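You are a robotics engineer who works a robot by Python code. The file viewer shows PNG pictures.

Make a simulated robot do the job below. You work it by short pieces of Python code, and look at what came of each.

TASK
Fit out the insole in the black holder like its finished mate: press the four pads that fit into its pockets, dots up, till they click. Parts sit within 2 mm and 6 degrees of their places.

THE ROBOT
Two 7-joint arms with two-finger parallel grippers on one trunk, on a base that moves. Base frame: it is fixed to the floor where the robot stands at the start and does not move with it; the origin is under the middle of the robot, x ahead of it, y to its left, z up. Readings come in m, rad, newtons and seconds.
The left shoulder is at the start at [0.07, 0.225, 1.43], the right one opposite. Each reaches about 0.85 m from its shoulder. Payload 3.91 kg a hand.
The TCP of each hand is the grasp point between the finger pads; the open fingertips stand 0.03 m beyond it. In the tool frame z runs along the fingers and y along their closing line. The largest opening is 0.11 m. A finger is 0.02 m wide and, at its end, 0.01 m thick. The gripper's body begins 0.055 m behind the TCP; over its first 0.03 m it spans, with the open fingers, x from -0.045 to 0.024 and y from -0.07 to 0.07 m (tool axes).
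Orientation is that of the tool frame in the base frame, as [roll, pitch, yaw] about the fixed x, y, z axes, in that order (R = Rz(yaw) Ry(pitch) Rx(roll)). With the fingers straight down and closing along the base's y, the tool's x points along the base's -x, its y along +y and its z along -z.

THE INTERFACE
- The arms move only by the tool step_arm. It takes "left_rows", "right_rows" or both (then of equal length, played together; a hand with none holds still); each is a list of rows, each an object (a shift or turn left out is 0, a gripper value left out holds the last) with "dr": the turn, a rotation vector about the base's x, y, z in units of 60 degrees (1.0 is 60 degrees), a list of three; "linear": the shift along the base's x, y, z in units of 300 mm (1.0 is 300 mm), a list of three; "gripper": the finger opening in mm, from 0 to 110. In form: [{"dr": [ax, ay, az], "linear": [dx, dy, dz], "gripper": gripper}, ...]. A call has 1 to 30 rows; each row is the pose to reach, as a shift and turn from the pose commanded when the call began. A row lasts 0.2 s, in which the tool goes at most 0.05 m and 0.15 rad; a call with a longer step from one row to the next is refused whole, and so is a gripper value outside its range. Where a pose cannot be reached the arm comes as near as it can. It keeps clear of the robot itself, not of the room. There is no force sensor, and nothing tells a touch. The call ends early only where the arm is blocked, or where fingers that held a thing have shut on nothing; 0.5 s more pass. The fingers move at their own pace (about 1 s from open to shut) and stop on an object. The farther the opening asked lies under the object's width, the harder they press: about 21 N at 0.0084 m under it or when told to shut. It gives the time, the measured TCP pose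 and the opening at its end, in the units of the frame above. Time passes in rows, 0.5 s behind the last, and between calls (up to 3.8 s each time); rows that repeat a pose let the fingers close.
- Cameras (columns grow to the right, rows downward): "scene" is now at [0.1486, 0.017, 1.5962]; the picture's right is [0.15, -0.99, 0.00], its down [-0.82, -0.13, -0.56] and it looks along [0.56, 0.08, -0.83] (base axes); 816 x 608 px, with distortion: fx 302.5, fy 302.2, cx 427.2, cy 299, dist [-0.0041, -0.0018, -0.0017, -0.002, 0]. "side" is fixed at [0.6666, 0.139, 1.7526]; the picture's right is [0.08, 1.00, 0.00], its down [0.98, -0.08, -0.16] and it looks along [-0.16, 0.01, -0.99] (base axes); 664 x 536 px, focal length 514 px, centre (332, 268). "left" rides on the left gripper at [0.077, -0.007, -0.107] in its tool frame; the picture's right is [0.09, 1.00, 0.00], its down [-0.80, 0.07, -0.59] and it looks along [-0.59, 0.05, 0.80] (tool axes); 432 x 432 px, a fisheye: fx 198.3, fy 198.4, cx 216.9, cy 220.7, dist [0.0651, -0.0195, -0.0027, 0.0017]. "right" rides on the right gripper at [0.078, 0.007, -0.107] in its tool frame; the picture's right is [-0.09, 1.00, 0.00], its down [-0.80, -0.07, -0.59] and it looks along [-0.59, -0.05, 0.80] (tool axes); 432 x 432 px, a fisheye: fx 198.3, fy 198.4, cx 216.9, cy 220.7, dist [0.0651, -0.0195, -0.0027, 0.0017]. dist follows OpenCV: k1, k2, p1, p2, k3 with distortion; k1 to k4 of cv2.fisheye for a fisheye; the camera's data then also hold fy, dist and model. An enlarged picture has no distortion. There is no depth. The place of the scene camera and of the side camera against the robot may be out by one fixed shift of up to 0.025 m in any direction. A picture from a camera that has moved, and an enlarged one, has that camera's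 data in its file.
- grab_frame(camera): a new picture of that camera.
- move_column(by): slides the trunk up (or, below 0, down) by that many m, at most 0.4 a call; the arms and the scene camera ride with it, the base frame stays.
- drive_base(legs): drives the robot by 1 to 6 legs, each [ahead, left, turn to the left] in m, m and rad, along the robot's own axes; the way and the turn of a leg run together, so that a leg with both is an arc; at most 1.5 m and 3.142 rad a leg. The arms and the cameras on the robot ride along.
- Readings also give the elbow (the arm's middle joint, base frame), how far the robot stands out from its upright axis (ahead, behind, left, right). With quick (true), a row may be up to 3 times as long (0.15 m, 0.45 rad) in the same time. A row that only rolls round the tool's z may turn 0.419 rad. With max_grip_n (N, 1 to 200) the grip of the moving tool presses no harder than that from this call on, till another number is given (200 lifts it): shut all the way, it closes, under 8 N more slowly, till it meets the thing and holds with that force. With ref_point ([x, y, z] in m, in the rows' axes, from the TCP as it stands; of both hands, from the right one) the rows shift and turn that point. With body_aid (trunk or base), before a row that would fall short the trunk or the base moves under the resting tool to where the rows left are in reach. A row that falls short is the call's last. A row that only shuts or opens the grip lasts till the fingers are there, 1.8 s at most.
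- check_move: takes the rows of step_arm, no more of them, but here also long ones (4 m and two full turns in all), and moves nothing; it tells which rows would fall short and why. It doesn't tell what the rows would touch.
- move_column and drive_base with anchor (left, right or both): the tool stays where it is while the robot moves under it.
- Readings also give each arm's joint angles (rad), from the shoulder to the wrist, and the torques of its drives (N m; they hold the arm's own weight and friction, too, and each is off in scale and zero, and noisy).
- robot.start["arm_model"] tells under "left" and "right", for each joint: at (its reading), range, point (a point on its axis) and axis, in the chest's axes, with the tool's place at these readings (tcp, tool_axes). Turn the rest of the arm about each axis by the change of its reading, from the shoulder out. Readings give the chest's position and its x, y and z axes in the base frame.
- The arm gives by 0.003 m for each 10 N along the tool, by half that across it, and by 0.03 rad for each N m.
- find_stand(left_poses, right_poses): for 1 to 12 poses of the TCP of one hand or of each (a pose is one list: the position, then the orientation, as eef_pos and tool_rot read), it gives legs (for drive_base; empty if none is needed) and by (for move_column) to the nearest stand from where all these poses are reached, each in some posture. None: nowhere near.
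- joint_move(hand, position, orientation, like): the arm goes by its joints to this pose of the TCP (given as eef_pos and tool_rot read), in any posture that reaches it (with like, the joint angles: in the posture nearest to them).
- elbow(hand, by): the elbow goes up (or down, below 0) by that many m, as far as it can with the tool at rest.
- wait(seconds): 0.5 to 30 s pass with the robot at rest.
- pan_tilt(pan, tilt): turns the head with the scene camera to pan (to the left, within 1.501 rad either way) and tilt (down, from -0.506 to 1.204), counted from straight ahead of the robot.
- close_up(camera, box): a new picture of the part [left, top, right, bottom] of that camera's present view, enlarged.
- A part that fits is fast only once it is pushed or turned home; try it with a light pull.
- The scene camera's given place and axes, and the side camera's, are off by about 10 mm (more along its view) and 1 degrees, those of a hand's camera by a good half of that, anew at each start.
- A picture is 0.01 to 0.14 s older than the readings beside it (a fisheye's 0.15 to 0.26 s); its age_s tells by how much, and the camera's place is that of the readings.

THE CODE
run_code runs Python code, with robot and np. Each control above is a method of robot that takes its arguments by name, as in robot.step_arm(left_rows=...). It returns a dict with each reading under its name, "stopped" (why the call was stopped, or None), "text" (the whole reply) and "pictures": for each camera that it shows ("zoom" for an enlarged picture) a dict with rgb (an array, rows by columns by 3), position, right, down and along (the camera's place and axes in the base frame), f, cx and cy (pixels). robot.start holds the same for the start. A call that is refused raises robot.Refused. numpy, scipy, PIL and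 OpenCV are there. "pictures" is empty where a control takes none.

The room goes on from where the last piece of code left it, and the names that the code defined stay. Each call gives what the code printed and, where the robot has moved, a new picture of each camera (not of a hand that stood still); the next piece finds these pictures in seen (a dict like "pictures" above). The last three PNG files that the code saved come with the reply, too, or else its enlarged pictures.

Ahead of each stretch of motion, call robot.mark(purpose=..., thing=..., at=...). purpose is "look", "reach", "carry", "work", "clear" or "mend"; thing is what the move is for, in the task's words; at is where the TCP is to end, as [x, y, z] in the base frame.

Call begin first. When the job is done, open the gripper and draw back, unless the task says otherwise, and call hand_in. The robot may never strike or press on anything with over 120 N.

Request:
begin()

```text
The code runs in /workdir/runs/start0.
time: 0.0
left_eef_pos: [0.481, 0.3788, 1.0603]
left_tool_rot: [-3.139, -0.001, -3.141]
left_finger_gap: 0.1098
left_joint angles: [1.066, 1.073, -1.208, 1.485, -1.461, -0.225, 1.927]
left_joint torques: [13.13, 5.87, 7.01, 0.91, 0.04, -0.01, -0.07]
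left_elbow: [0.2138, 0.4816, 1.3592]
right_eef_pos: [0.439, -0.0767, 1.0252]
right_tool_rot: [-3.14, -0.002, -3.14]
right_finger_gap: 0.1101
right_joint angles: [0.058, -0.051, -0.349, 1.791, -0.101, -1.862, 0.447]
right_joint torques: [7.06, -4.62, -0.22, 7.74, 0.05, 0.0, -0.04]
right_elbow: [0.105, -0.2047, 1.1328]
trunk travel left (down, up): [-0.925, 0.015]
robot x, y, heading: [0.0039, 0.0034, -0.0]
stands out: [0.538, 0.265, 0.551, 0.28]
chest position: [0.0049, 0.0022, 1.4296]
chest axes: [[1.0, 0.0, -0.0035], [0.0, 1.0, -0.0017], [0.0035, 0.0017, 1.0]]
head pan, tilt: [0.154, 0.97]
at 0 s; pictures: scene, right, left, side
```

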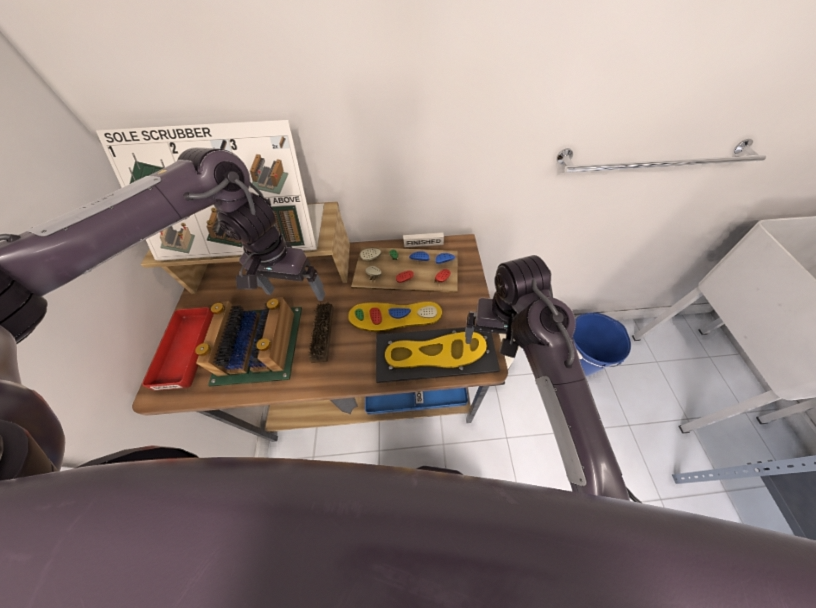

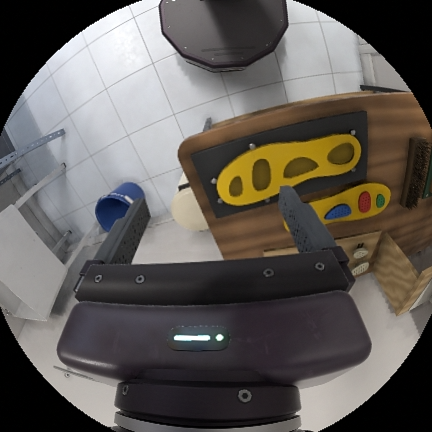

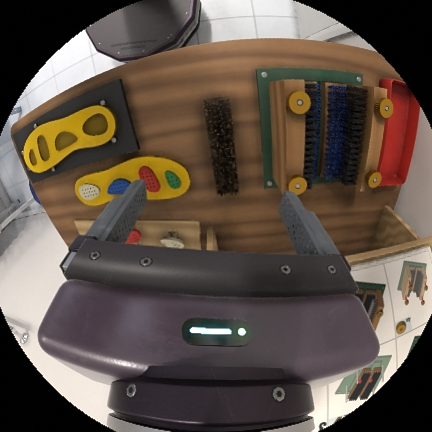

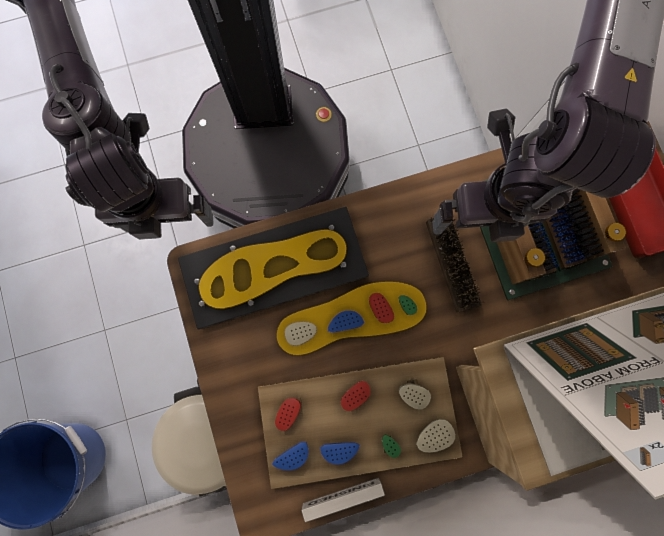

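```python
from PIL import Image
import cv2, json
print(robot.start.keys())
for k,v in robot.start['pictures'].items():
    print(k,{a:(b if a!='rgb' else b.shape) for a,b in v.items()})
print(robot.start['arm_model'])
Z={}
for n,b in [('ins',[185,195,375,335]),('mate',[260,250,440,380]),('pads',[255,350,470,500])]:
    r=robot.close_up(camera='side',box=b); Z[n]=r['pictures']['zoom']; print({a:(b if a!='rgb' else b.shape) for a,b in Z[n].items()})
```

```text
dict_keys(['stopped', 'text', 'time', 'left_eef_pos', 'left_tool_rot', 'left_finger_gap', 'left_joint angles', 'left_joint torques', 'left_elbow', 'right_eef_pos', 'right_tool_rot', 'right_finger_gap', 'right_joint angles', 'right_joint torques', 'right_elbow', 'trunk travel left (down, up)', 'robot x, y, heading', 'stands out', 'chest position', 'chest axes', 'head pan, tilt', 'pictures', 'arm_model'])
scene {'position': array([0.1486, 0.017 , 1.5962]), 'right': array([ 0.1527, -0.9883,  0.0011]), 'down': array([-0.8176, -0.1269, -0.5616]), 'along': array([ 0.5552,  0.0848, -0.8274]), 'f': 302.5, 'cx': 427.2, 'cy': 299.0, 'fy': 302.2, 'dist': array([-0.0041, -0.0018, -0.0017, -0.002 ,  0.    ]), 'model': 'radial', 'age_s': 0.035, 'rgb': (608, 816, 3)}
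right {'position': array([ 0.3601, -0.0694,  1.1339]), 'right': array([ 8.730e-02,  9.962e-01, -5.000e-04]), 'down': array([ 0.8015, -0.07  ,  0.5938]), 'along': array([ 0.5915, -0.0522, -0.8046]), 'f': 198.3, 'cx': 216.9, 'cy': 220.7, 'fy': 198.4, 'dist': array([ 0.0651, -0.0195, -0.0027,  0.0017]), 'model': 'fisheye', 'age_s': 0.221, 'rgb': (432, 432, 3)}
left {'position': array([0.4038, 0.3731, 1.1656]), 'right': array([-8.830e-02,  9.961e-01, -6.000e-04]), 'down': array([0.8021, 0.0715, 0.5928]), 'along': array([ 0.5905,  0.0519, -0.8053]), 'f': 198.3, 'cx': 216.9, 'cy': 220.7, 'fy': 198.4, 'dist': array([ 0.0651, -0.0195, -0.0027,  0.0017]), 'model': 'fisheye', 'age_s': 0.182, 'rgb': (432, 432, 3)}
side {'position': array([0.6666, 0.139 , 1.7526]), 'right': array([0.0796, 0.9968, 0.    ]), 'down': array([ 0.9837, -0.0786, -0.1617]), 'along': array([-0.1612,  0.0129, -0.9868]), 'f': 514.1, 'cx': 332.0, 'cy': 268.0, 'age_s': 0.038, 'rgb': (536, 664, 3)}
{'left': {'at': [1.06587, 1.07338, -1.20777, 1.48597, -1.45997, -0.22567, 1.92772], 'range': [[-1.15192, 2.96706], [-0.40143, 2.56563], [-2.56563, 2.56563], [0.03491, 2.51327], [-1.46608, 1.46608], [-2.00713, 2.00713], [-3.00197, 3.00197]], 'point': [[0.065, 0.1526, 0.0007], [0.065, 0.2226, 0.0008], [0.1026, 0.3018, -0.0197], [0.2083, 0.4775, -0.0693], [0.4783, 0.3903, -0.1031], [0.4728, 0.3747, -0.1763], [0.4731, 0.3749, -0.2313]], 'axis': [[0.0, -1.0, -0.0017], [0.4807, -0.0015, 0.8769], [-0.4184, -0.8792, 0.2279], [-0.1758, -0.1678, -0.97], [-0.3415, -0.9138, 0.22], [-0.9371, 0.3491, -0.0045], [-0.0056, -0.0021, 1.0]], 'slides': [False, False, False, False, False, False, False], 'tcp': [0.4739, 0.3751, -0.3663], 'tool_axes': [[-1.0, -0.0003, -0.0056], [-0.0003, 1.0, 0.0021], [0.0056, 0.0021, -1.0]]}, 'right': {'at':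 [0.05742, -0.05131, -0.34889, 1.79141, -0.10036, -1.86192, 0.44768], 'range': [[-1.15192, 2.96706], [-0.40143, 2.56563], [-2.56563, 2.56563], [0.03491, 2.51327], [-1.46608, 1.46608], [-2.00713, 2.00713], [-3.00197, 3.00197]], 'point': [[0.065, -0.1574, 0.0002], [0.065, -0.2274, 0.0], [0.0704, -0.2226, -0.0897], [0.102, -0.2046, -0.2975], [0.364, -0.1105, -0.2335], [0.4286, -0.0795, -0.2115], [0.429, -0.0793, -0.2665]], 'axis': [[0.0, -1.0, -0.0017], [-0.9981, 0.0001, -0.0609], [0.0608, 0.053, -0.9967], [0.3442, -0.9384, -0.0289], [0.2644, 0.1264, -0.9561], [0.4328, -0.9015, 0.0005], [0.0059, 0.0023, -1.0]], 'slides': [False, False, False, False, False, False, False], 'tcp': [0.4298, -0.079, -0.4015], 'tool_axes': [[-1.0, 0.0, -0.0059], [0.0, 1.0, 0.0023], [0.0059, 0.0023, -1.0]]}}
{'position': array([0.6666, 0.139 , 1.7526]), 'right': array([0.0796, 0.9968, 0.    ]), 'down': array([ 0.9837, -0.0786, -0.1617]), 'along': array([-0.1612,  0.0129, -0.9868]), 'f': 1796.7, 'cx': 513.7, 'cy': 278.5, 'age_s': 0.038, 'rgb': (536, 664, 3)}
{'position': array([0.6666, 0.139 , 1.7526]), 'right': array([0.0796, 0.9968, 0.    ]), 'down': array([ 0.9837, -0.0786, -0.1617]), 'along': array([-0.1612,  0.0129, -0.9868]), 'f': 1896.6, 'cx': 265.6, 'cy': 94.6, 'age_s': 0.038, 'rgb': (536, 664, 3)}
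{'position': array([0.6666, 0.139 , 1.7526]), 'right': array([0.0796, 0.9968, 0.    ]), 'down': array([ 0.9837, -0.0786, -0.1617]), 'along': array([-0.1612,  0.0129, -0.9868]), 'f': 1587.8, 'cx': 237.8, 'cy': -216.9, 'age_s': 0.038, 'rgb': (536, 664, 3)}
at 0 s; pictures: 002_zoom.png, 003_zoom.png, 004_zoom.png
```

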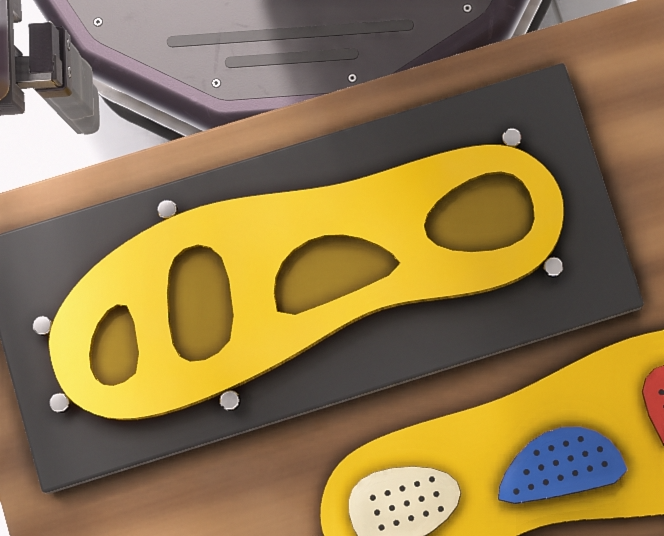

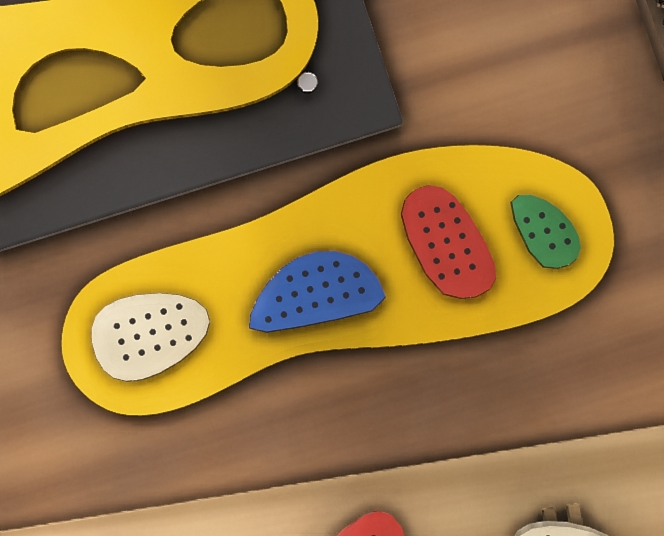

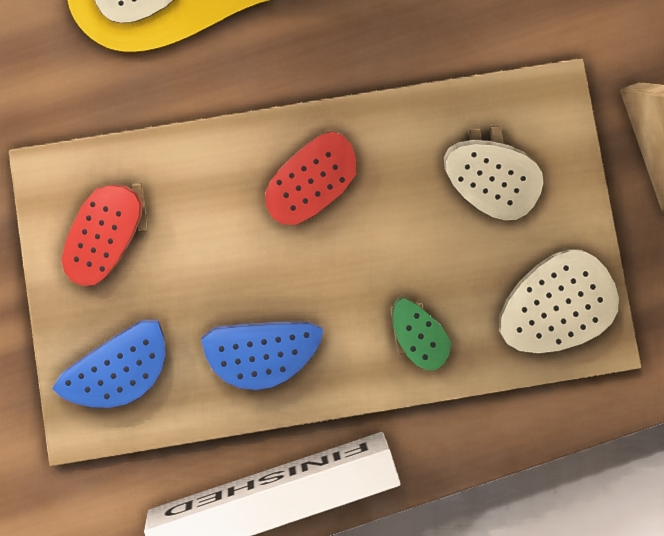

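```python
def zoom(cam,box,name=None):
    r=robot.close_up(camera=cam,box=box); p=r['pictures']['zoom']
    if name: Z[name]=p
    return p
zoom('scene',[345,225,470,315],'s_pads')
zoom('scene',[370,295,505,390],'s_ins')
zoom('scene',[345,240,413,291],'s_padsL')
```

```text
at 0 s; pictures: 005_zoom.png, 006_zoom.png, 007_zoom.png
```

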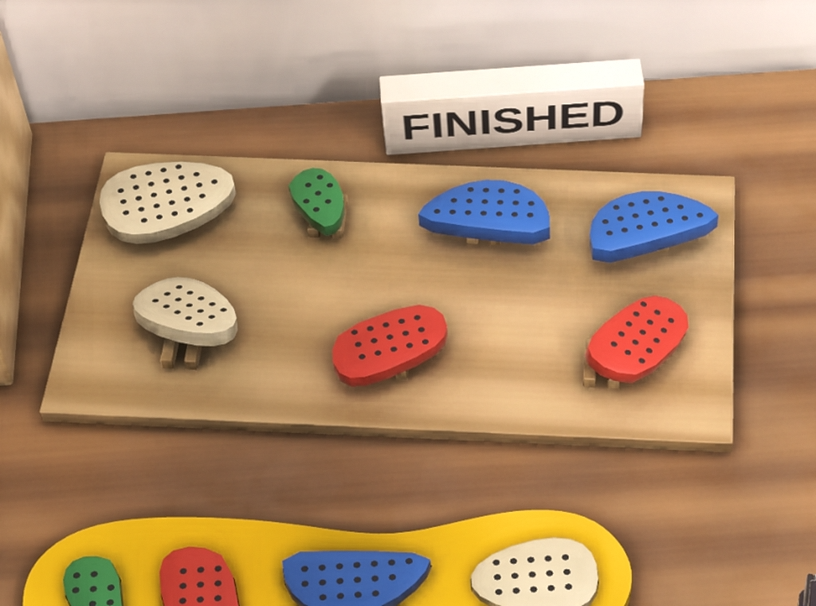

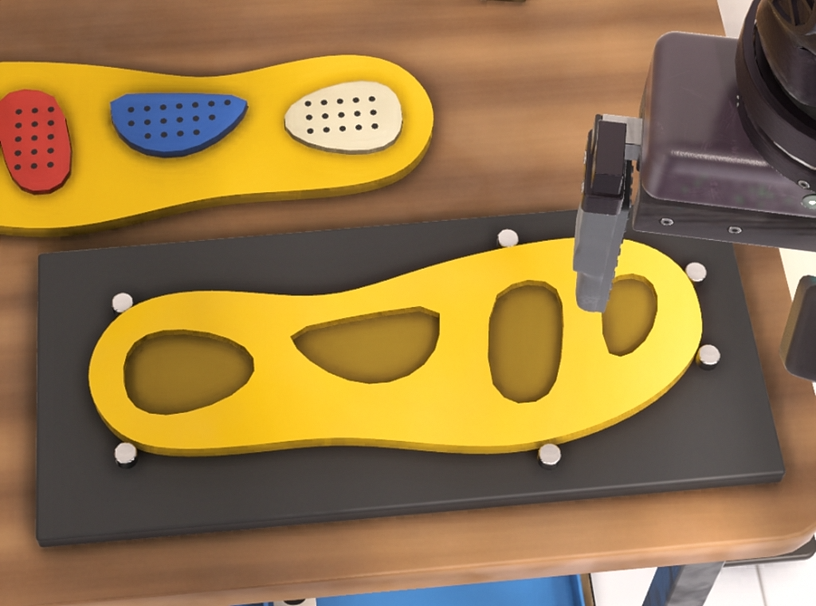

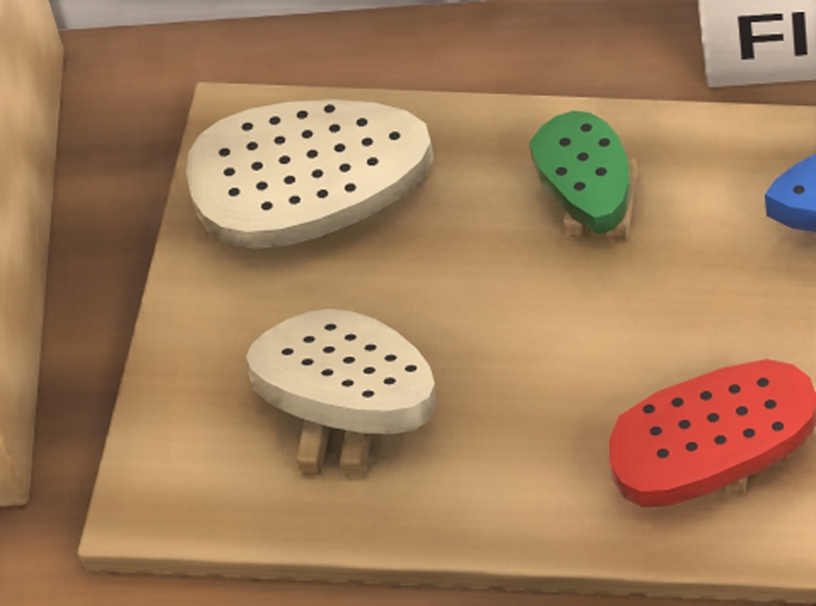

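```python
def zc(cam,cx,cy,name,w=None):
    W,H={'side':(664,536),'scene':(816,608),'left':(432,432),'right':(432,432)}[cam]
    w=w or W/6; h=w*H/W
    return zoom(cam,[cx-w/2,cy-h/2,cx+w/2,cy+h/2],name)
zc('side',240,280,'pk1'); zc('side',305,258,'pk2'); zc('side',320,432,'pd1')
```

```text
at 0 s; pictures: 008_zoom.png, 009_zoom.png, 010_zoom.png
```

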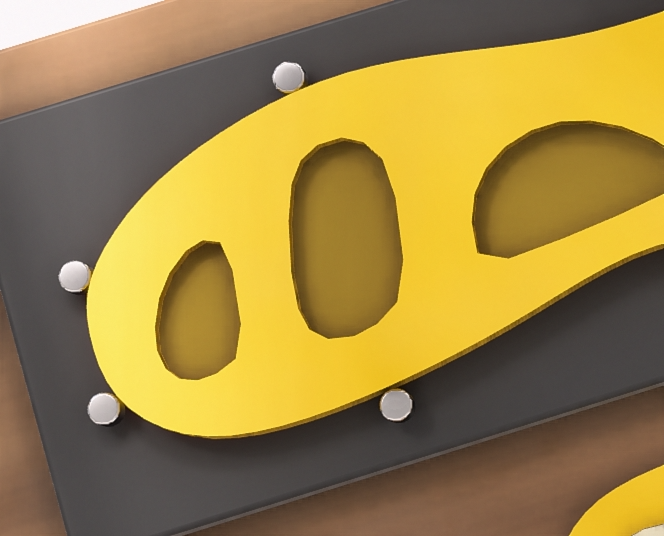

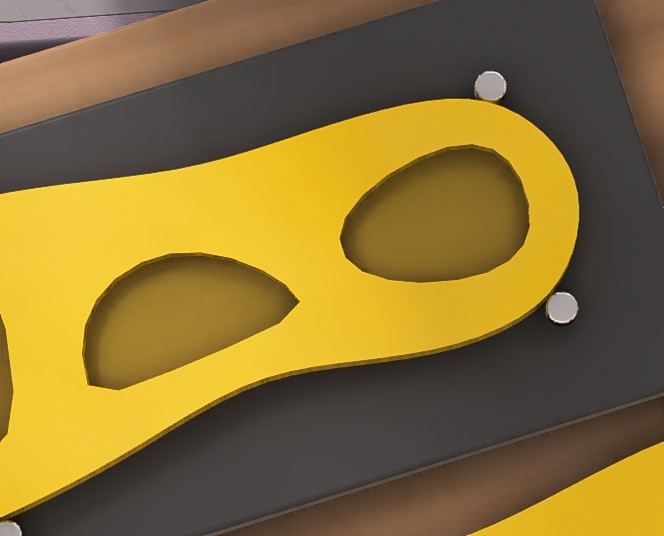

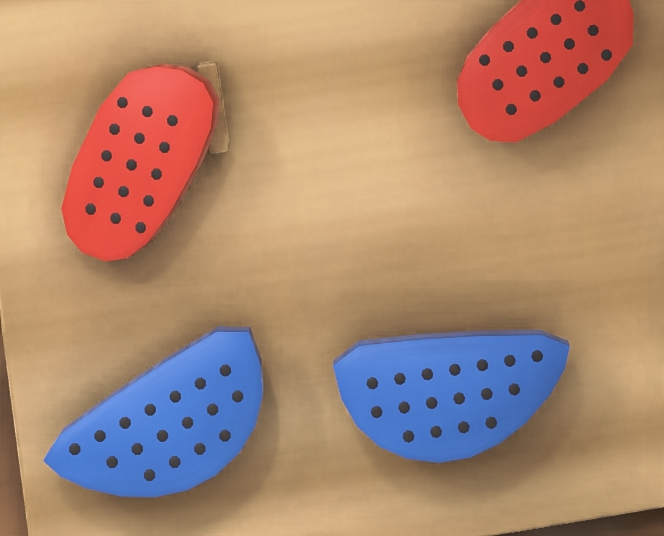

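```python
zc('side',385,400,'pd2'); zc('side',415,425,'pd3'); zc('side',375,312,'mt1')
```

```text
at 0 s; pictures: 011_zoom.png, 012_zoom.png, 013_zoom.png
```

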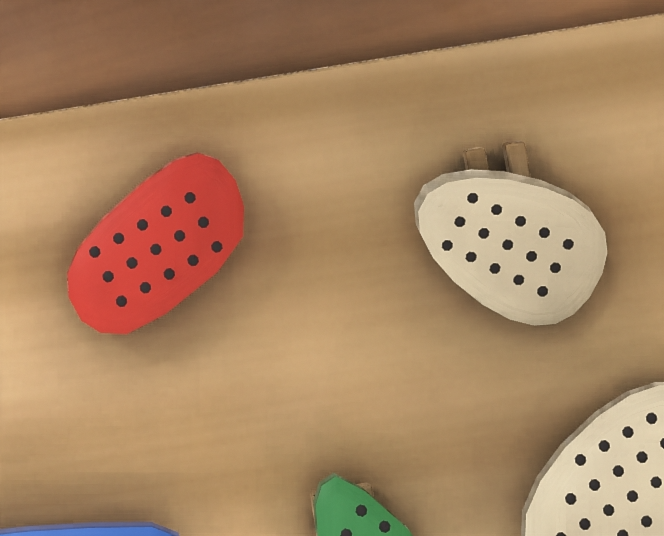

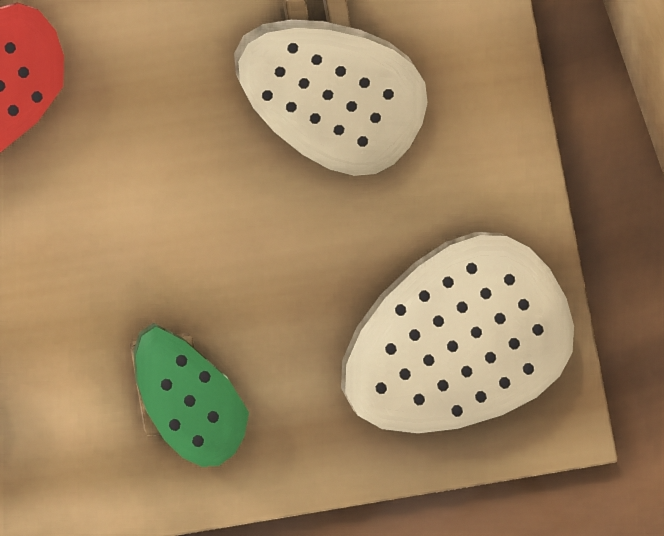

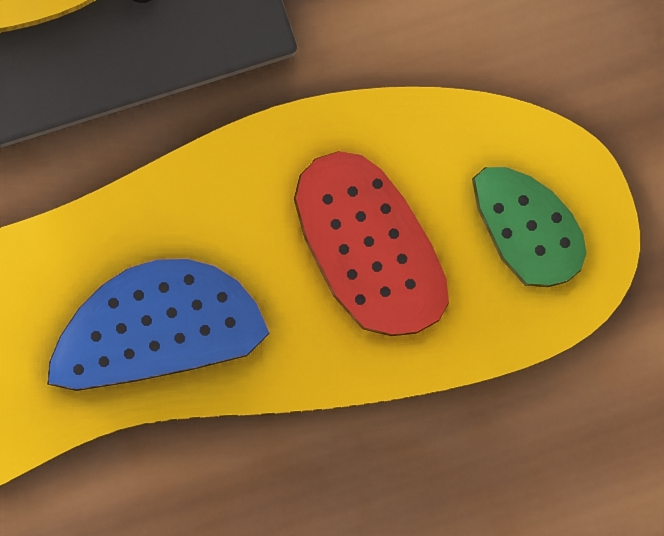

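```python
zoom('right',[200,90,380,270],'r0_a'); zoom('right',[265,170,365,270],'r0_f1'); zoom('right',[75,180,175,280],'r0_f2')
for n in ['r0_a','r0_f1','r0_f2','s_pads']: print({a:(b if a!='rgb' else b.shape) for a,b in Z[n].items()})
```

```text
{'position': array([ 0.3601, -0.0694,  1.1339]), 'right': array([ 8.730e-02,  9.962e-01, -5.000e-04]), 'down': array([ 0.8015, -0.07  ,  0.5938]), 'along': array([ 0.5915, -0.0522, -0.8046]), 'f': 323.5, 'cx': 31.3, 'cy': 325.1, 'age_s': 0.221, 'rgb': (432, 432, 3)}
{'position': array([ 0.3601, -0.0694,  1.1339]), 'right': array([ 8.730e-02,  9.962e-01, -5.000e-04]), 'down': array([ 0.8015, -0.07  ,  0.5938]), 'along': array([ 0.5915, -0.0522, -0.8046]), 'f': 651.3, 'cx': -160.6, 'cy': 218.6, 'age_s': 0.221, 'rgb': (432, 432, 3)}
{'position': array([ 0.3601, -0.0694,  1.1339]), 'right': array([ 8.730e-02,  9.962e-01, -5.000e-04]), 'down': array([ 0.8015, -0.07  ,  0.5938]), 'along': array([ 0.5915, -0.0522, -0.8046]), 'f': 664.4, 'cx': 573.9, 'cy': 176.9, 'age_s': 0.221, 'rgb': (432, 432, 3)}
{'position': array([0.1486, 0.017 , 1.5962]), 'right': array([ 0.1527, -0.9883,  0.0011]), 'down': array([-0.8176, -0.1269, -0.5616]), 'along': array([ 0.5552,  0.0848, -0.8274]), 'f': 1975.1, 'cx': 536.0, 'cy': 492.0, 'age_s': 0.035, 'rgb': (606, 816, 3)}
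at 0 s; pictures: 014_zoom.png, 015_zoom.png, 016_zoom.png
```

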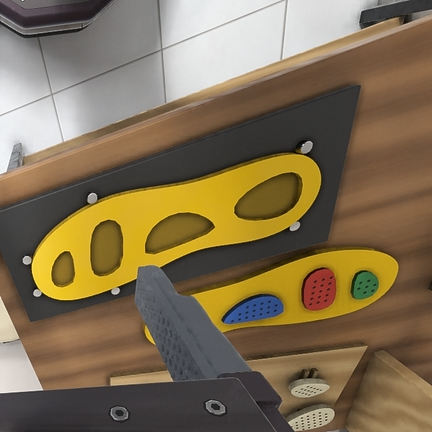

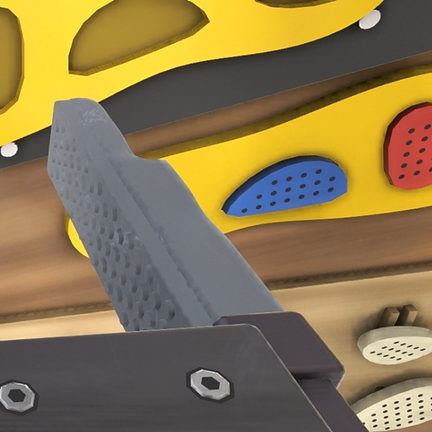

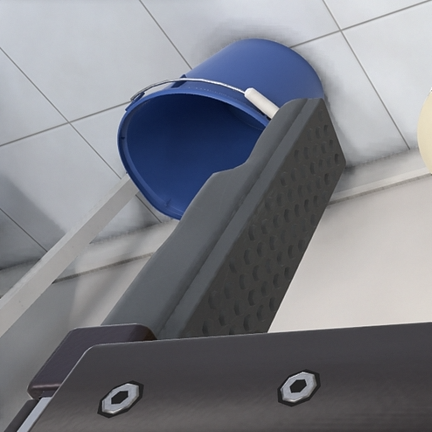

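```python
zoom('left',[10,70,140,200],'l0_a'); zoom('left',[70,130,200,260],'l0_b'); zc('scene',420,265,'s_pads2')
```

```text
at 0 s; pictures: 017_zoom.png, 018_zoom.png, 019_zoom.png
```

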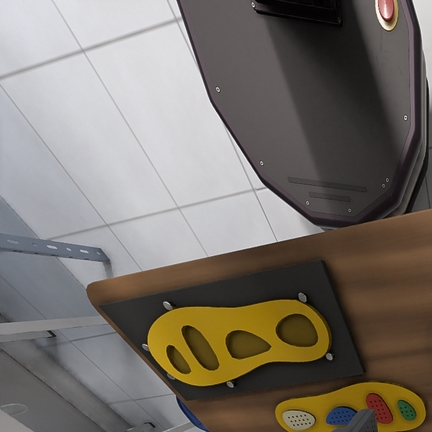

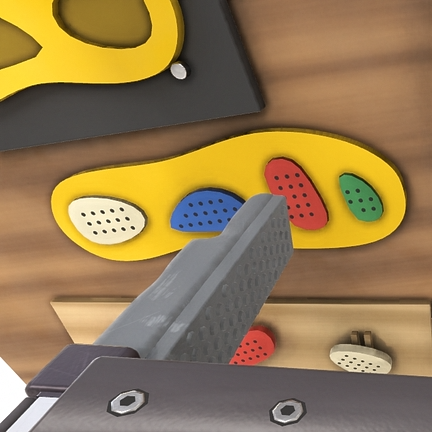

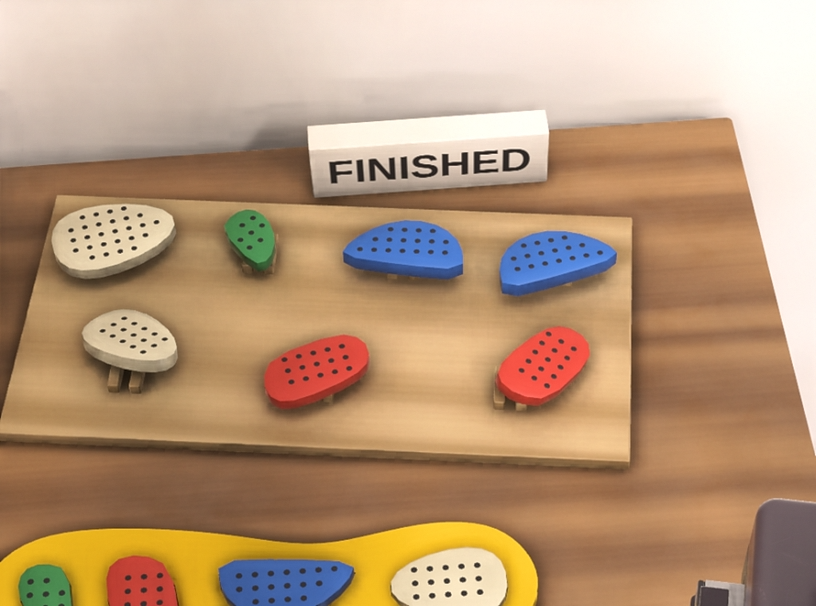

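```python
from scipy.spatial.transform import Rotation as Rot
from scipy.optimize import least_squares
from scipy import ndimage as ndi
def camR(p):
    R=np.stack([p['right'],p['down'],p['along']],1); U,_,Vt=np.linalg.svd(R); return U@Vt
def nrm(p,uv):
    uv=np.atleast_2d(np.array(uv,float)); return np.c_[(uv[:,0]-p['cx'])/p['f'],(uv[:,1]-p['cy'])/p.get('fy',p['f'])]
def rays(p,uv):
    n=nrm(p,uv); d=np.c_[n,np.ones(len(n))]@camR(p).T; return d/np.linalg.norm(d,axis=1)[:,None]
def onz(p,uv,z):
    d=rays(p,uv); o=np.array(p['position']); return o+d*((z-o[2])/d[:,2])[:,None]
def proj(p,P):
    c=(np.atleast_2d(P)-p['position'])@camR(p); return np.c_[c[:,0]/c[:,2]*p['f']+p['cx'],c[:,1]/c[:,2]*p.get('fy',p['f'])+p['cy']]
def tri(obs):
    A=np.zeros((3,3));b=np.zeros(3);L=[]
    for p,uv in obs:
        d=rays(p,uv)[0];M=np.eye(3)-np.outer(d,d);A+=M;b+=M@p['position'];L.append((M,p['position']))
    X=np.linalg.solve(A,b); return X,[np.linalg.norm(M@(X-o)) for M,o in L]
np.set_printoptions(precision=4,suppress=True,linewidth=150)
O={
'pinA':[('pk2',(490,86)),('s_ins',(125,453)),('r0_a',(307,146)),('l0_a',(302,296))],
'pinB':[('pk2',(562,307)),('s_ins',(122,301)),('r0_a',(295,226)),('r0_f1',(370,19)),('l0_b',(179,71))],
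'pinC':[('pk1',(288,76)),('s_ins',(550,453)),('r0_a',(92,197)),('l0_a',(166,303))],
'pinD':[('pk1',(396,404)),('s_ins',(508,237)),('r0_f1',(9,150))],
'pinE':[('pk1',(73,276)),('s_ins',(709,354)),('r0_a',(26,260))],
'pinF':[('pk1',(103,408)),('s_ins',(696,271)),('r0_a',(37,293))],
'w':[('pd3',(328,95)),('s_padsL',(349,360))],
'g':[('pd3',(190,401)),('s_padsL',(583,157))],
'r1':[('pd2',(156,249)),('s_padsL',(713,418))],
'r2':[('pd1',(131.5,165)),('s_pads',(637,332))],
}
for k,v in O.items():
    X,e=tri([(Z[n],uv) for n,uv in v[:2]]); X2,e2=tri([(Z[n],uv) for n,uv in v]); print(k,X,np.array(e),X2,np.array(e2))
```

```text
pinA [0.4364 0.1581 0.8149] [0.002 0.002] [0.4285 0.1627 0.8108] [0.0097 0.0087 0.0074 0.0108]
pinB [0.5084 0.175  0.8178] [0.0024 0.0024] [0.5003 0.1808 0.8122] [0.0111 0.0097 0.006  0.0059 0.0087]
pinC [ 0.4625 -0.0283  0.8217] [0.0004 0.0004] [ 0.4548 -0.0251  0.8108] [0.0077 0.0116 0.0076 0.0122]
pinD [0.5664 0.0005 0.8239] [0.0013 0.0013] [0.5631 0.0033 0.8174] [0.0056 0.0059 0.0105]
pinE [ 0.5199 -0.0958  0.8246] [0.0005 0.0005] [ 0.5169 -0.0943  0.8156] [0.0045 0.0067 0.0102]
pinF [ 0.5609 -0.0879  0.8256] [0.0006 0.0006] [ 0.5587 -0.0863  0.8155] [0.0048 0.0068 0.0103]
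w [0.7527 0.2816 0.8251] [0.0046 0.0046] [0.7527 0.2816 0.8251] [0.0046 0.0046]
g [0.8345 0.2327 0.8281] [0.0048 0.0048] [0.8345 0.2327 0.8281] [0.0048 0.0048]
r1 [0.7457 0.1779 0.8282] [0.0039 0.0039] [0.7457 0.1779 0.8282] [0.0039 0.0039]
r2 [0.7662 0.0563 0.8305] [0.0045 0.0045] [0.7662 0.0563 0.8305] [0.0045 0.0045]
at 0 s; pictures: none, as the robot has not moved
```

```python
from scipy.spatial import cKDTree
def subpix_outline(p,seed,feat,n=180,rmax=170,thr=None,rmin=15):
    F=feat(p['rgb'].astype(float))
    pts=[]
    for a in np.linspace(0,2*np.pi,n,endpoint=False):
        r=np.arange(rmin,rmax,0.25); u=seed[0]+r*np.cos(a); v=seed[1]+r*np.sin(a)
        f=ndi.map_coordinates(F,[v,u],order=1,mode='nearest')
        i=np.argmax(f<thr)
        if i>0: pts.append([u[i],v[i]])
    return np.array(pts)
def mask_outline(m,seed):
    m=ndi.binary_fill_holes(ndi.binary_opening(m,iterations=1))
    lab,_=ndi.label(m); mm=(lab==lab[int(seed[1]),int(seed[0])]).astype(np.float32)
    mm=cv2.resize(cv2.GaussianBlur(mm,(0,0),0.8),None,fx=4,fy=4,interpolation=cv2.INTER_LINEAR)>0.5
    c=max(cv2.findContours(mm.astype(np.uint8),cv2.RETR_EXTERNAL,cv2.CHAIN_APPROX_NONE)[0],key=len)[:,0,:].astype(float)
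    return ((c+0.5)/4-0.5)[::4]
def hsv(p): return cv2.cvtColor(p['rgb'],cv2.COLOR_RGB2HSV).astype(int)
def mk(p,kind):
    h=hsv(p);H,S,V=h[...,0],h[...,1],h[...,2]
    if kind=='red': return ((H<8)|(H>170))&(S>110)
    if kind=='blue': return (H>95)&(H<130)&(S>70)
    if kind=='green': return (H>40)&(H<90)&(S>60)
    if kind=='white': return (S<70)&(V>150)
    if kind=='pocket': return (V<190)
OL={}
spec={'P_g':('pk1',(200,310),'pocket',0.818),'P_r':('pk1',(345,240),'pocket',0.817),'P_b':('pk2',(180,315),'pocket',0.815),'P_w':('pk2',(440,215),'pocket',0.812),
 'r2':('pd1',(131,150),'red',0.8295),'b2':('pd1',(160,420),'blue',0.831),'b1':('pd1',(450,390),'blue',0.83),'r1':('pd2',(156,235),'red',0.827),'w':('pd3',(328,85),'white',0.824),'W':('pd3',(460,340),'white',0.826),'g':('pd3',(195,390),'green',0.827)}
for k,(n,s,kind,z) in spec.items():
    c=mask_outline(mk(Z[n],kind),s); P=onz(Z[n],c,z)[:,:2]; OL[k]=(n,c,P)
    rr=cv2.minAreaRect((P*1000).astype(np.float32)); print(k,np.round(rr[0],1),np.round(rr[1],1),round(rr[2],1),round(cv2.contourArea((P*1000).astype(np.float32))))
def cen(P):
    m=cv2.moments((P*1000).astype(np.float32)); return np.array([m['m10'],m['m01']])/m['m00']/1000
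def R2(a): return np.array([[np.cos(a),-np.sin(a)],[np.sin(a),np.cos(a)]])
def supp(P,n=360):
    a=np.arange(n)*2*np.pi/n; return (P@np.stack([np.cos(a),np.sin(a)])).max(0)
def match(Pa,Pb,n=720):
    sa=supp(Pa-cen(Pa),n); sb=supp(Pb-cen(Pb),n); a=np.arange(n)*2*np.pi/n; A=np.c_[np.ones(n),np.cos(a),np.sin(a)]
    res=[]
    for i in range(n):
        d=sb-np.roll(sa,i); x=np.linalg.lstsq(A,d,rcond=None)[0]; res.append((np.std(d-A@x)*1000,i*360/n,x*1000))
    e=np.array([r[0] for r in res]); idx=[i for i in range(n) if e[i]<e[i-1] and e[i]<e[(i+1)%n]]
    return sorted([res[i] for i in idx],key=lambda r:r[0])[:2]
for a,b in [('g','P_g'),('r1','P_r'),('r2','P_r'),('b1','P_b'),('b2','P_b'),('w','P_w'),('W','P_w')]:
    print(a,b,match(OL[a][2],OL[b][2]))
```

```text
P_g [532.5 -61.3] [42.1 26.3] 6.1 859
P_r [513.1 -15.1] [61.7 34.5] 3.7 1774
P_b [499.1  54.7] [35.1 69.7] 18.6 1853
P_w [477.4 135.2] [41.9 59.5] 13.4 1956
r2 [766.2  53.5] [33.8 60.1] 58.9 1678
b2 [841.5  57.3] [34.5 68.1] 27.5 1781
b1 [838.8 139.3] [67.8 35. ] 88.6 1796
r1 [745.9 174.1] [33.9 60.4] 33.6 1714
w [752.2 277.2] [57.4 40. ] 53.4 1788
W [826.8 306.3] [48.6 69.8] 27.8 2647
g [834.9 226.3] [41.7 25.4] 44.0 821
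g P_g [(np.float64(0.12396286991603146), 321.5, array([0.3264, 0.0275, 0.0532])), (np.float64(1.4961167570156835), 141.5, array([ 0.3264, -1.2243,  0.7243]))]
r1 P_r [(np.float64(0.8010144857842335), 50.5, array([ 0.4796, -0.1982, -0.0125])), (np.float64(0.878107528911675), 231.0, array([ 0.4796,  0.0201, -0.3926]))]
r2 P_r [(np.float64(0.2189930660364502), 214.0, array([0.7434, 0.0331, 0.0225])), (np.float64(0.8580414911952654), 34.0, array([ 0.7434, -0.2129, -0.4285]))]
b1 P_b [(np.float64(1.5945925077332486), 195.5, array([ 0.5851, -0.4251,  1.8447])), (np.float64(3.738216379271915), 6.5, array([0.5851, 3.7275, 0.8415]))]
b2 P_b [(np.float64(0.22330656834164916), 170.0, array([0.5982, 0.0299, 0.1091])), (np.float64(4.214061305452431), 350.5, array([0.5982, 3.3392, 2.9183]))]
w P_w [(np.float64(0.3663671374196123), 43.0, array([1.032 , 0.189 , 0.1533])), (np.float64(2.194313510208556), 220.5, array([ 1.032 ,  0.0471, -1.2855]))]
W P_w [(np.float64(0.6921101176910911), 348.5, array([-4.37  ,  0.1475,  0.2048])), (np.float64(2.7337951985306845), 167.5, array([-4.37  ,  0.1065, -1.3397]))]
at 0 s; pictures: none, as the robot has not moved
```

```python
img=np.full((700,1400,3),255,np.uint8)
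for i,(a,b) in enumerate([('g','P_g'),('r1','P_r'),('r2','P_r'),('b1','P_b'),('b2','P_b'),('w','P_w'),('W','P_w')]):
    e,ang,x=match(OL[a][2],OL[b][2])[0]
    A=(OL[a][2]-cen(OL[a][2]))@R2(np.radians(ang)).T+x[1:]/1000; B=OL[b][2]-cen(OL[b][2])
    o=np.array([175+350*(i%4),175+350*(i//4)])
    for Q,col in((B,(0,0,0)),(A,(255,0,0))): cv2.polylines(img,[((Q[:,::-1]*4600+o)*16).astype(np.int32)],True,col,1,cv2.LINE_AA,4)
    cv2.putText(img,a,tuple(int(t) for t in o),0,0.8,(0,0,255))
Image.fromarray(img).save('ov.png')
p=zoom('scene',[230,330,530,500],'s_under'); Image.fromarray(p['rgb']).save('under.png')
p=zoom('side',[140,60,400,280],'base'); Image.fromarray(p['rgb']).save('base.png')
```

```text
at 0 s; pictures: ov.png, under.png, base.png
```

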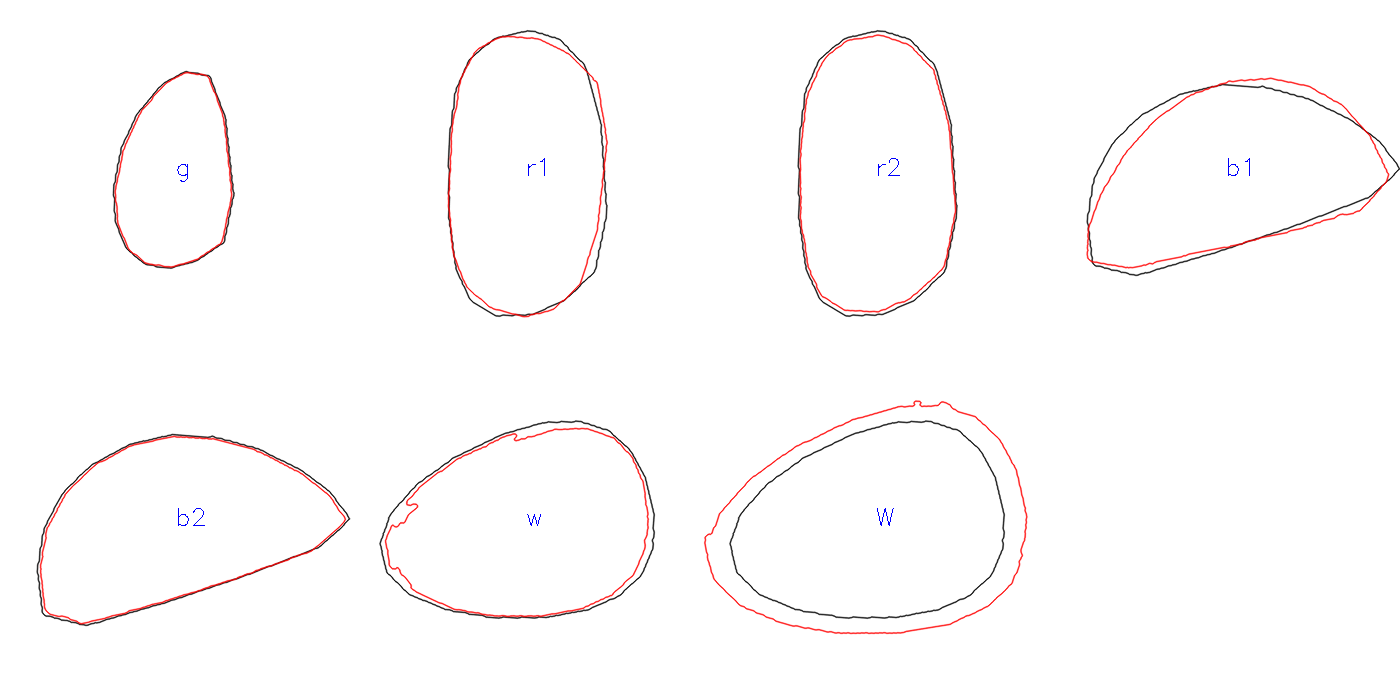

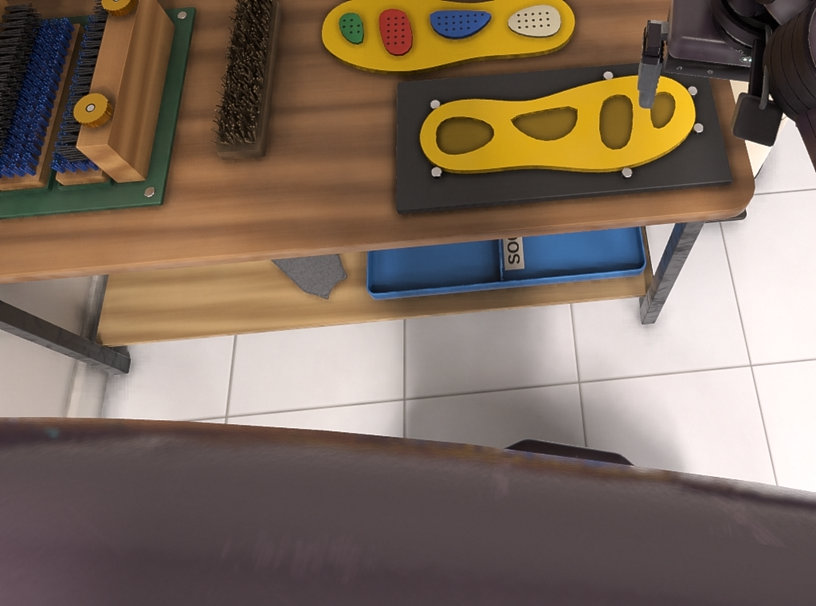

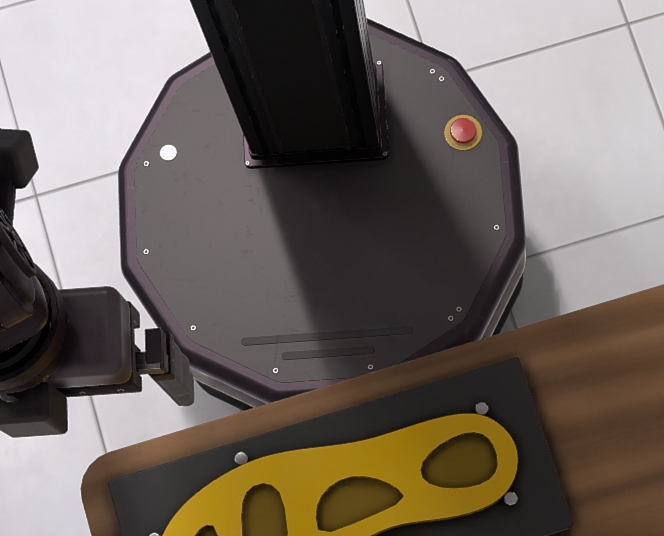

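```python
p=Z['s_under']
print('legs',onz(p,[[648,322],[125,373]],0))
for z in (0.1,0.2,0.3): print('shelf',z,onz(p,[[645,295],[100,345]],z))
print('edge',onz(p,[[730,215],[400,240],[0,275]],0.795))
print('woodshelf etc', onz(robot.start['pictures']['side'],[[458,366],[500,488],[443,358],[462,457],[302,503],[383,496]],0.795))
def fk(side,q):
    m=robot.start['arm_model'][side]; T=np.eye(4); pts=[]
    for i in range(7):
        a=np.array(m['axis'][i]);a=a/np.linalg.norm(a);pt=np.array(m['point'][i]);R=Rot.from_rotvec(a*(q[i]-m['at'][i])).as_matrix()
        pts.append(T[:3,:3]@pt+T[:3,3])
        M=np.eye(4);M[:3,:3]=R;M[:3,3]=pt-R@pt;T=T@M
    return T[:3,:3]@np.array(m['tcp'])+T[:3,3],T[:3,:3]@np.array(m['tool_axes']).T,np.array(pts)
print(fk('right',robot.start['right_joint angles']))
for side in ['left','right']:
    for n,ps in {'w':[[.752,.28],[.477,.135]],'g':[[.835,.23],[.53,-.06]],'r':[[.766,.055],[.513,-.015]],'b':[[.84,.057],[.5,.055]]}.items():
        r=robot.find_stand(**{side+'_poses':[[x,y,0.845,np.pi,0,np.pi] for x,y in ps]}); print(side,n,r['text'])
```

```text
legs [[ 0.5123 -0.1397  0.    ]
 [ 0.2837  0.7753  0.    ]]
shelf 0.1 [[ 0.5336 -0.1213  0.1   ]
 [ 0.31    0.7885  0.1   ]]
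shelf 0.2 [[ 0.5078 -0.112   0.2   ]
 [ 0.2992  0.737   0.2   ]]
shelf 0.3 [[ 0.4821 -0.1028  0.3   ]
 [ 0.2884  0.6854  0.3   ]]
edge [[ 0.4442 -0.1346  0.795 ]
 [ 0.3698  0.1835  0.795 ]
 [ 0.279   0.5521  0.795 ]]
woodshelf etc [[0.7097 0.3669 0.795 ]
 [0.9257 0.4156 0.795 ]
 [0.6932 0.3412 0.795 ]
 [0.8685 0.3551 0.795 ]
 [0.9228 0.0657 0.795 ]
 [0.9226 0.2086 0.795 ]]
(array([ 0.43  , -0.0791, -0.4015]), array([[-1.    , -0.0014,  0.0061],
       [-0.0014,  1.    ,  0.0016],
       [-0.0061,  0.0016, -1.    ]]), array([[ 0.065 , -0.1574,  0.0002],
       [ 0.065 , -0.2274,  0.    ],
       [ 0.0705, -0.2226, -0.0897],
       [ 0.1022, -0.2047, -0.2975],
       [ 0.3641, -0.1105, -0.2335],
       [ 0.4287, -0.0795, -0.2115],
       [ 0.4291, -0.0793, -0.2665]]))
left w legs: [[0.15, 0.0, 0.0], [0.0, 0.0, -0.262]]
by: -0.2
left g legs: [[0.15, 0.075, 0.0], [0.0, 0.0, -0.524]]
by: -0.2
left r legs: [[0.15, -0.075, 0.0], [0.0, 0.0, -0.262]]
by: -0.2
left b legs: [[0.225, -0.225, 0.0], [0.0, 0.0, -0.262]]
by: -0.2
right w legs: [[0.15, 0.15, 0.0], [0.0, 0.0, 0.524]]
by: -0.2
right g legs: [[0.15, 0.15, 0.0], [0.0, 0.0, 1.047]]
by: -0.2
right r legs: [[0.15, 0.075, 0.0], [0.0, 0.0, 0.262]]
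by: -0.3
right b legs: [[0.15, 0.0, 0.0], [0.0, 0.0, 1.047]]
by: -0.2
at 0 s; pictures: scene, side
```

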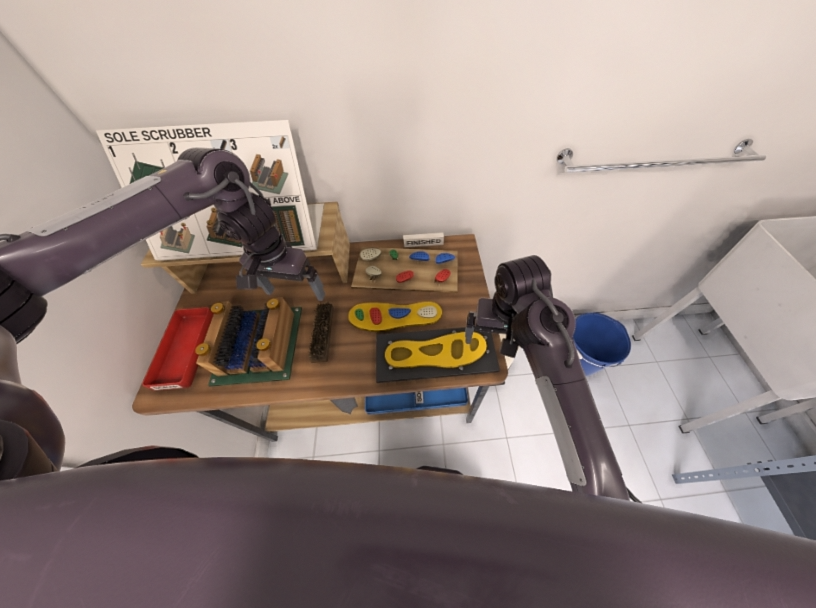

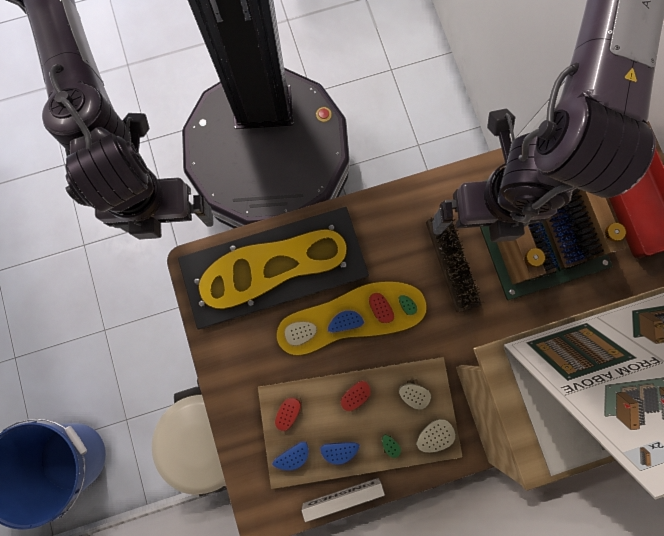

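```python
SZ={'side':(664,536),'scene':(816,608),'left':(432,432),'right':(432,432)}
def projraw(p,P):
    c=(np.atleast_2d(P)-p['position'])@camR(p)
    if p.get('model')=='fisheye':
        r=np.hypot(c[:,0],c[:,1]);th=np.arctan2(r,c[:,2]);k=p['dist'];td=th*(1+k[0]*th**2+k[1]*th**4+k[2]*th**6+k[3]*th**8)
        return np.c_[p['cx']+p['f']*td*c[:,0]/r,p['cy']+p['fy']*td*c[:,1]/r]
    return proj(p,P)
def view(cam,P,w=None,raw=None):
    raw=raw or robot.grab_frame(camera=cam)['pictures'][cam]
    u,v=projraw(raw,P)[0];W,H=SZ[cam];w=w or W/6;h=w*H/W
    u=np.clip(u,w/2,W-w/2);v=np.clip(v,h/2,H-h/2)
    return zoom(cam,[float(u-w/2),float(v-h/2),float(u+w/2),float(v+h/2)])
S0=robot.start['pictures']
V={}  # view-set name -> list of zoom pictures
tg=[[0.52,-0.04,.82],[0.485,0.10,.815],[0.625,0.125,.81],[0.60,0.25,.81],[0.80,0.06,.83],[0.79,0.16,.83],[0.79,0.27,.825]]
V['side']=[view('side',t,raw=S0['side']) for t in tg]
V['scene0']=[view('scene',t,w=100,raw=S0['scene']) for t in [[0.52,-0.02,.82],[0.485,0.10,.815],[0.61,0.19,.81],[0.80,0.10,.83],[0.79,0.24,.825]]]
V['right0']=[zc('right',u,v,None,72) for u,v in [(240,178),(290,170),(340,152),(360,205),(350,255)]]
V['left0']=[zc('left',u,v,None,72) for u,v in [(48,150),(90,128),(100,188),(160,185),(155,230)]]
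def sheet(ps,name,n=3):
    h=max(p['rgb'].shape[0] for p in ps);w=max(p['rgb'].shape[1] for p in ps)
    im=np.zeros((h*((len(ps)+n-1)//n),w*min(n,len(ps)),3),np.uint8)
    for i,p in enumerate(ps):
        a=p['rgb'];im[(i//n)*h:(i//n)*h+a.shape[0],(i%n)*w:(i%n)*w+a.shape[1]]=a
    Image.fromarray(im).save(name)
sheet(V['right0']+V['left0'],'hands.png',4)
zoom('scene',[200,105,420,315],'s_shelf'); zoom('side',[420,300,664,520],'d_shelf')
sheet([Z['s_shelf'],Z['d_shelf']],'shelf.png')
zoom('scene',[215,215,345,312],'s_lg'); zoom('side',[425,100,625,260],'d_lg');zoom('scene',[450,250,600,362],'s_rg'); zoom('side',[40,100,220,245],'d_rg')
sheet([Z['s_lg'],Z['d_lg'],Z['s_rg'],Z['d_rg']],'grip.png',2)
```

```text
at 0 s; pictures: hands.png, shelf.png, grip.png
```

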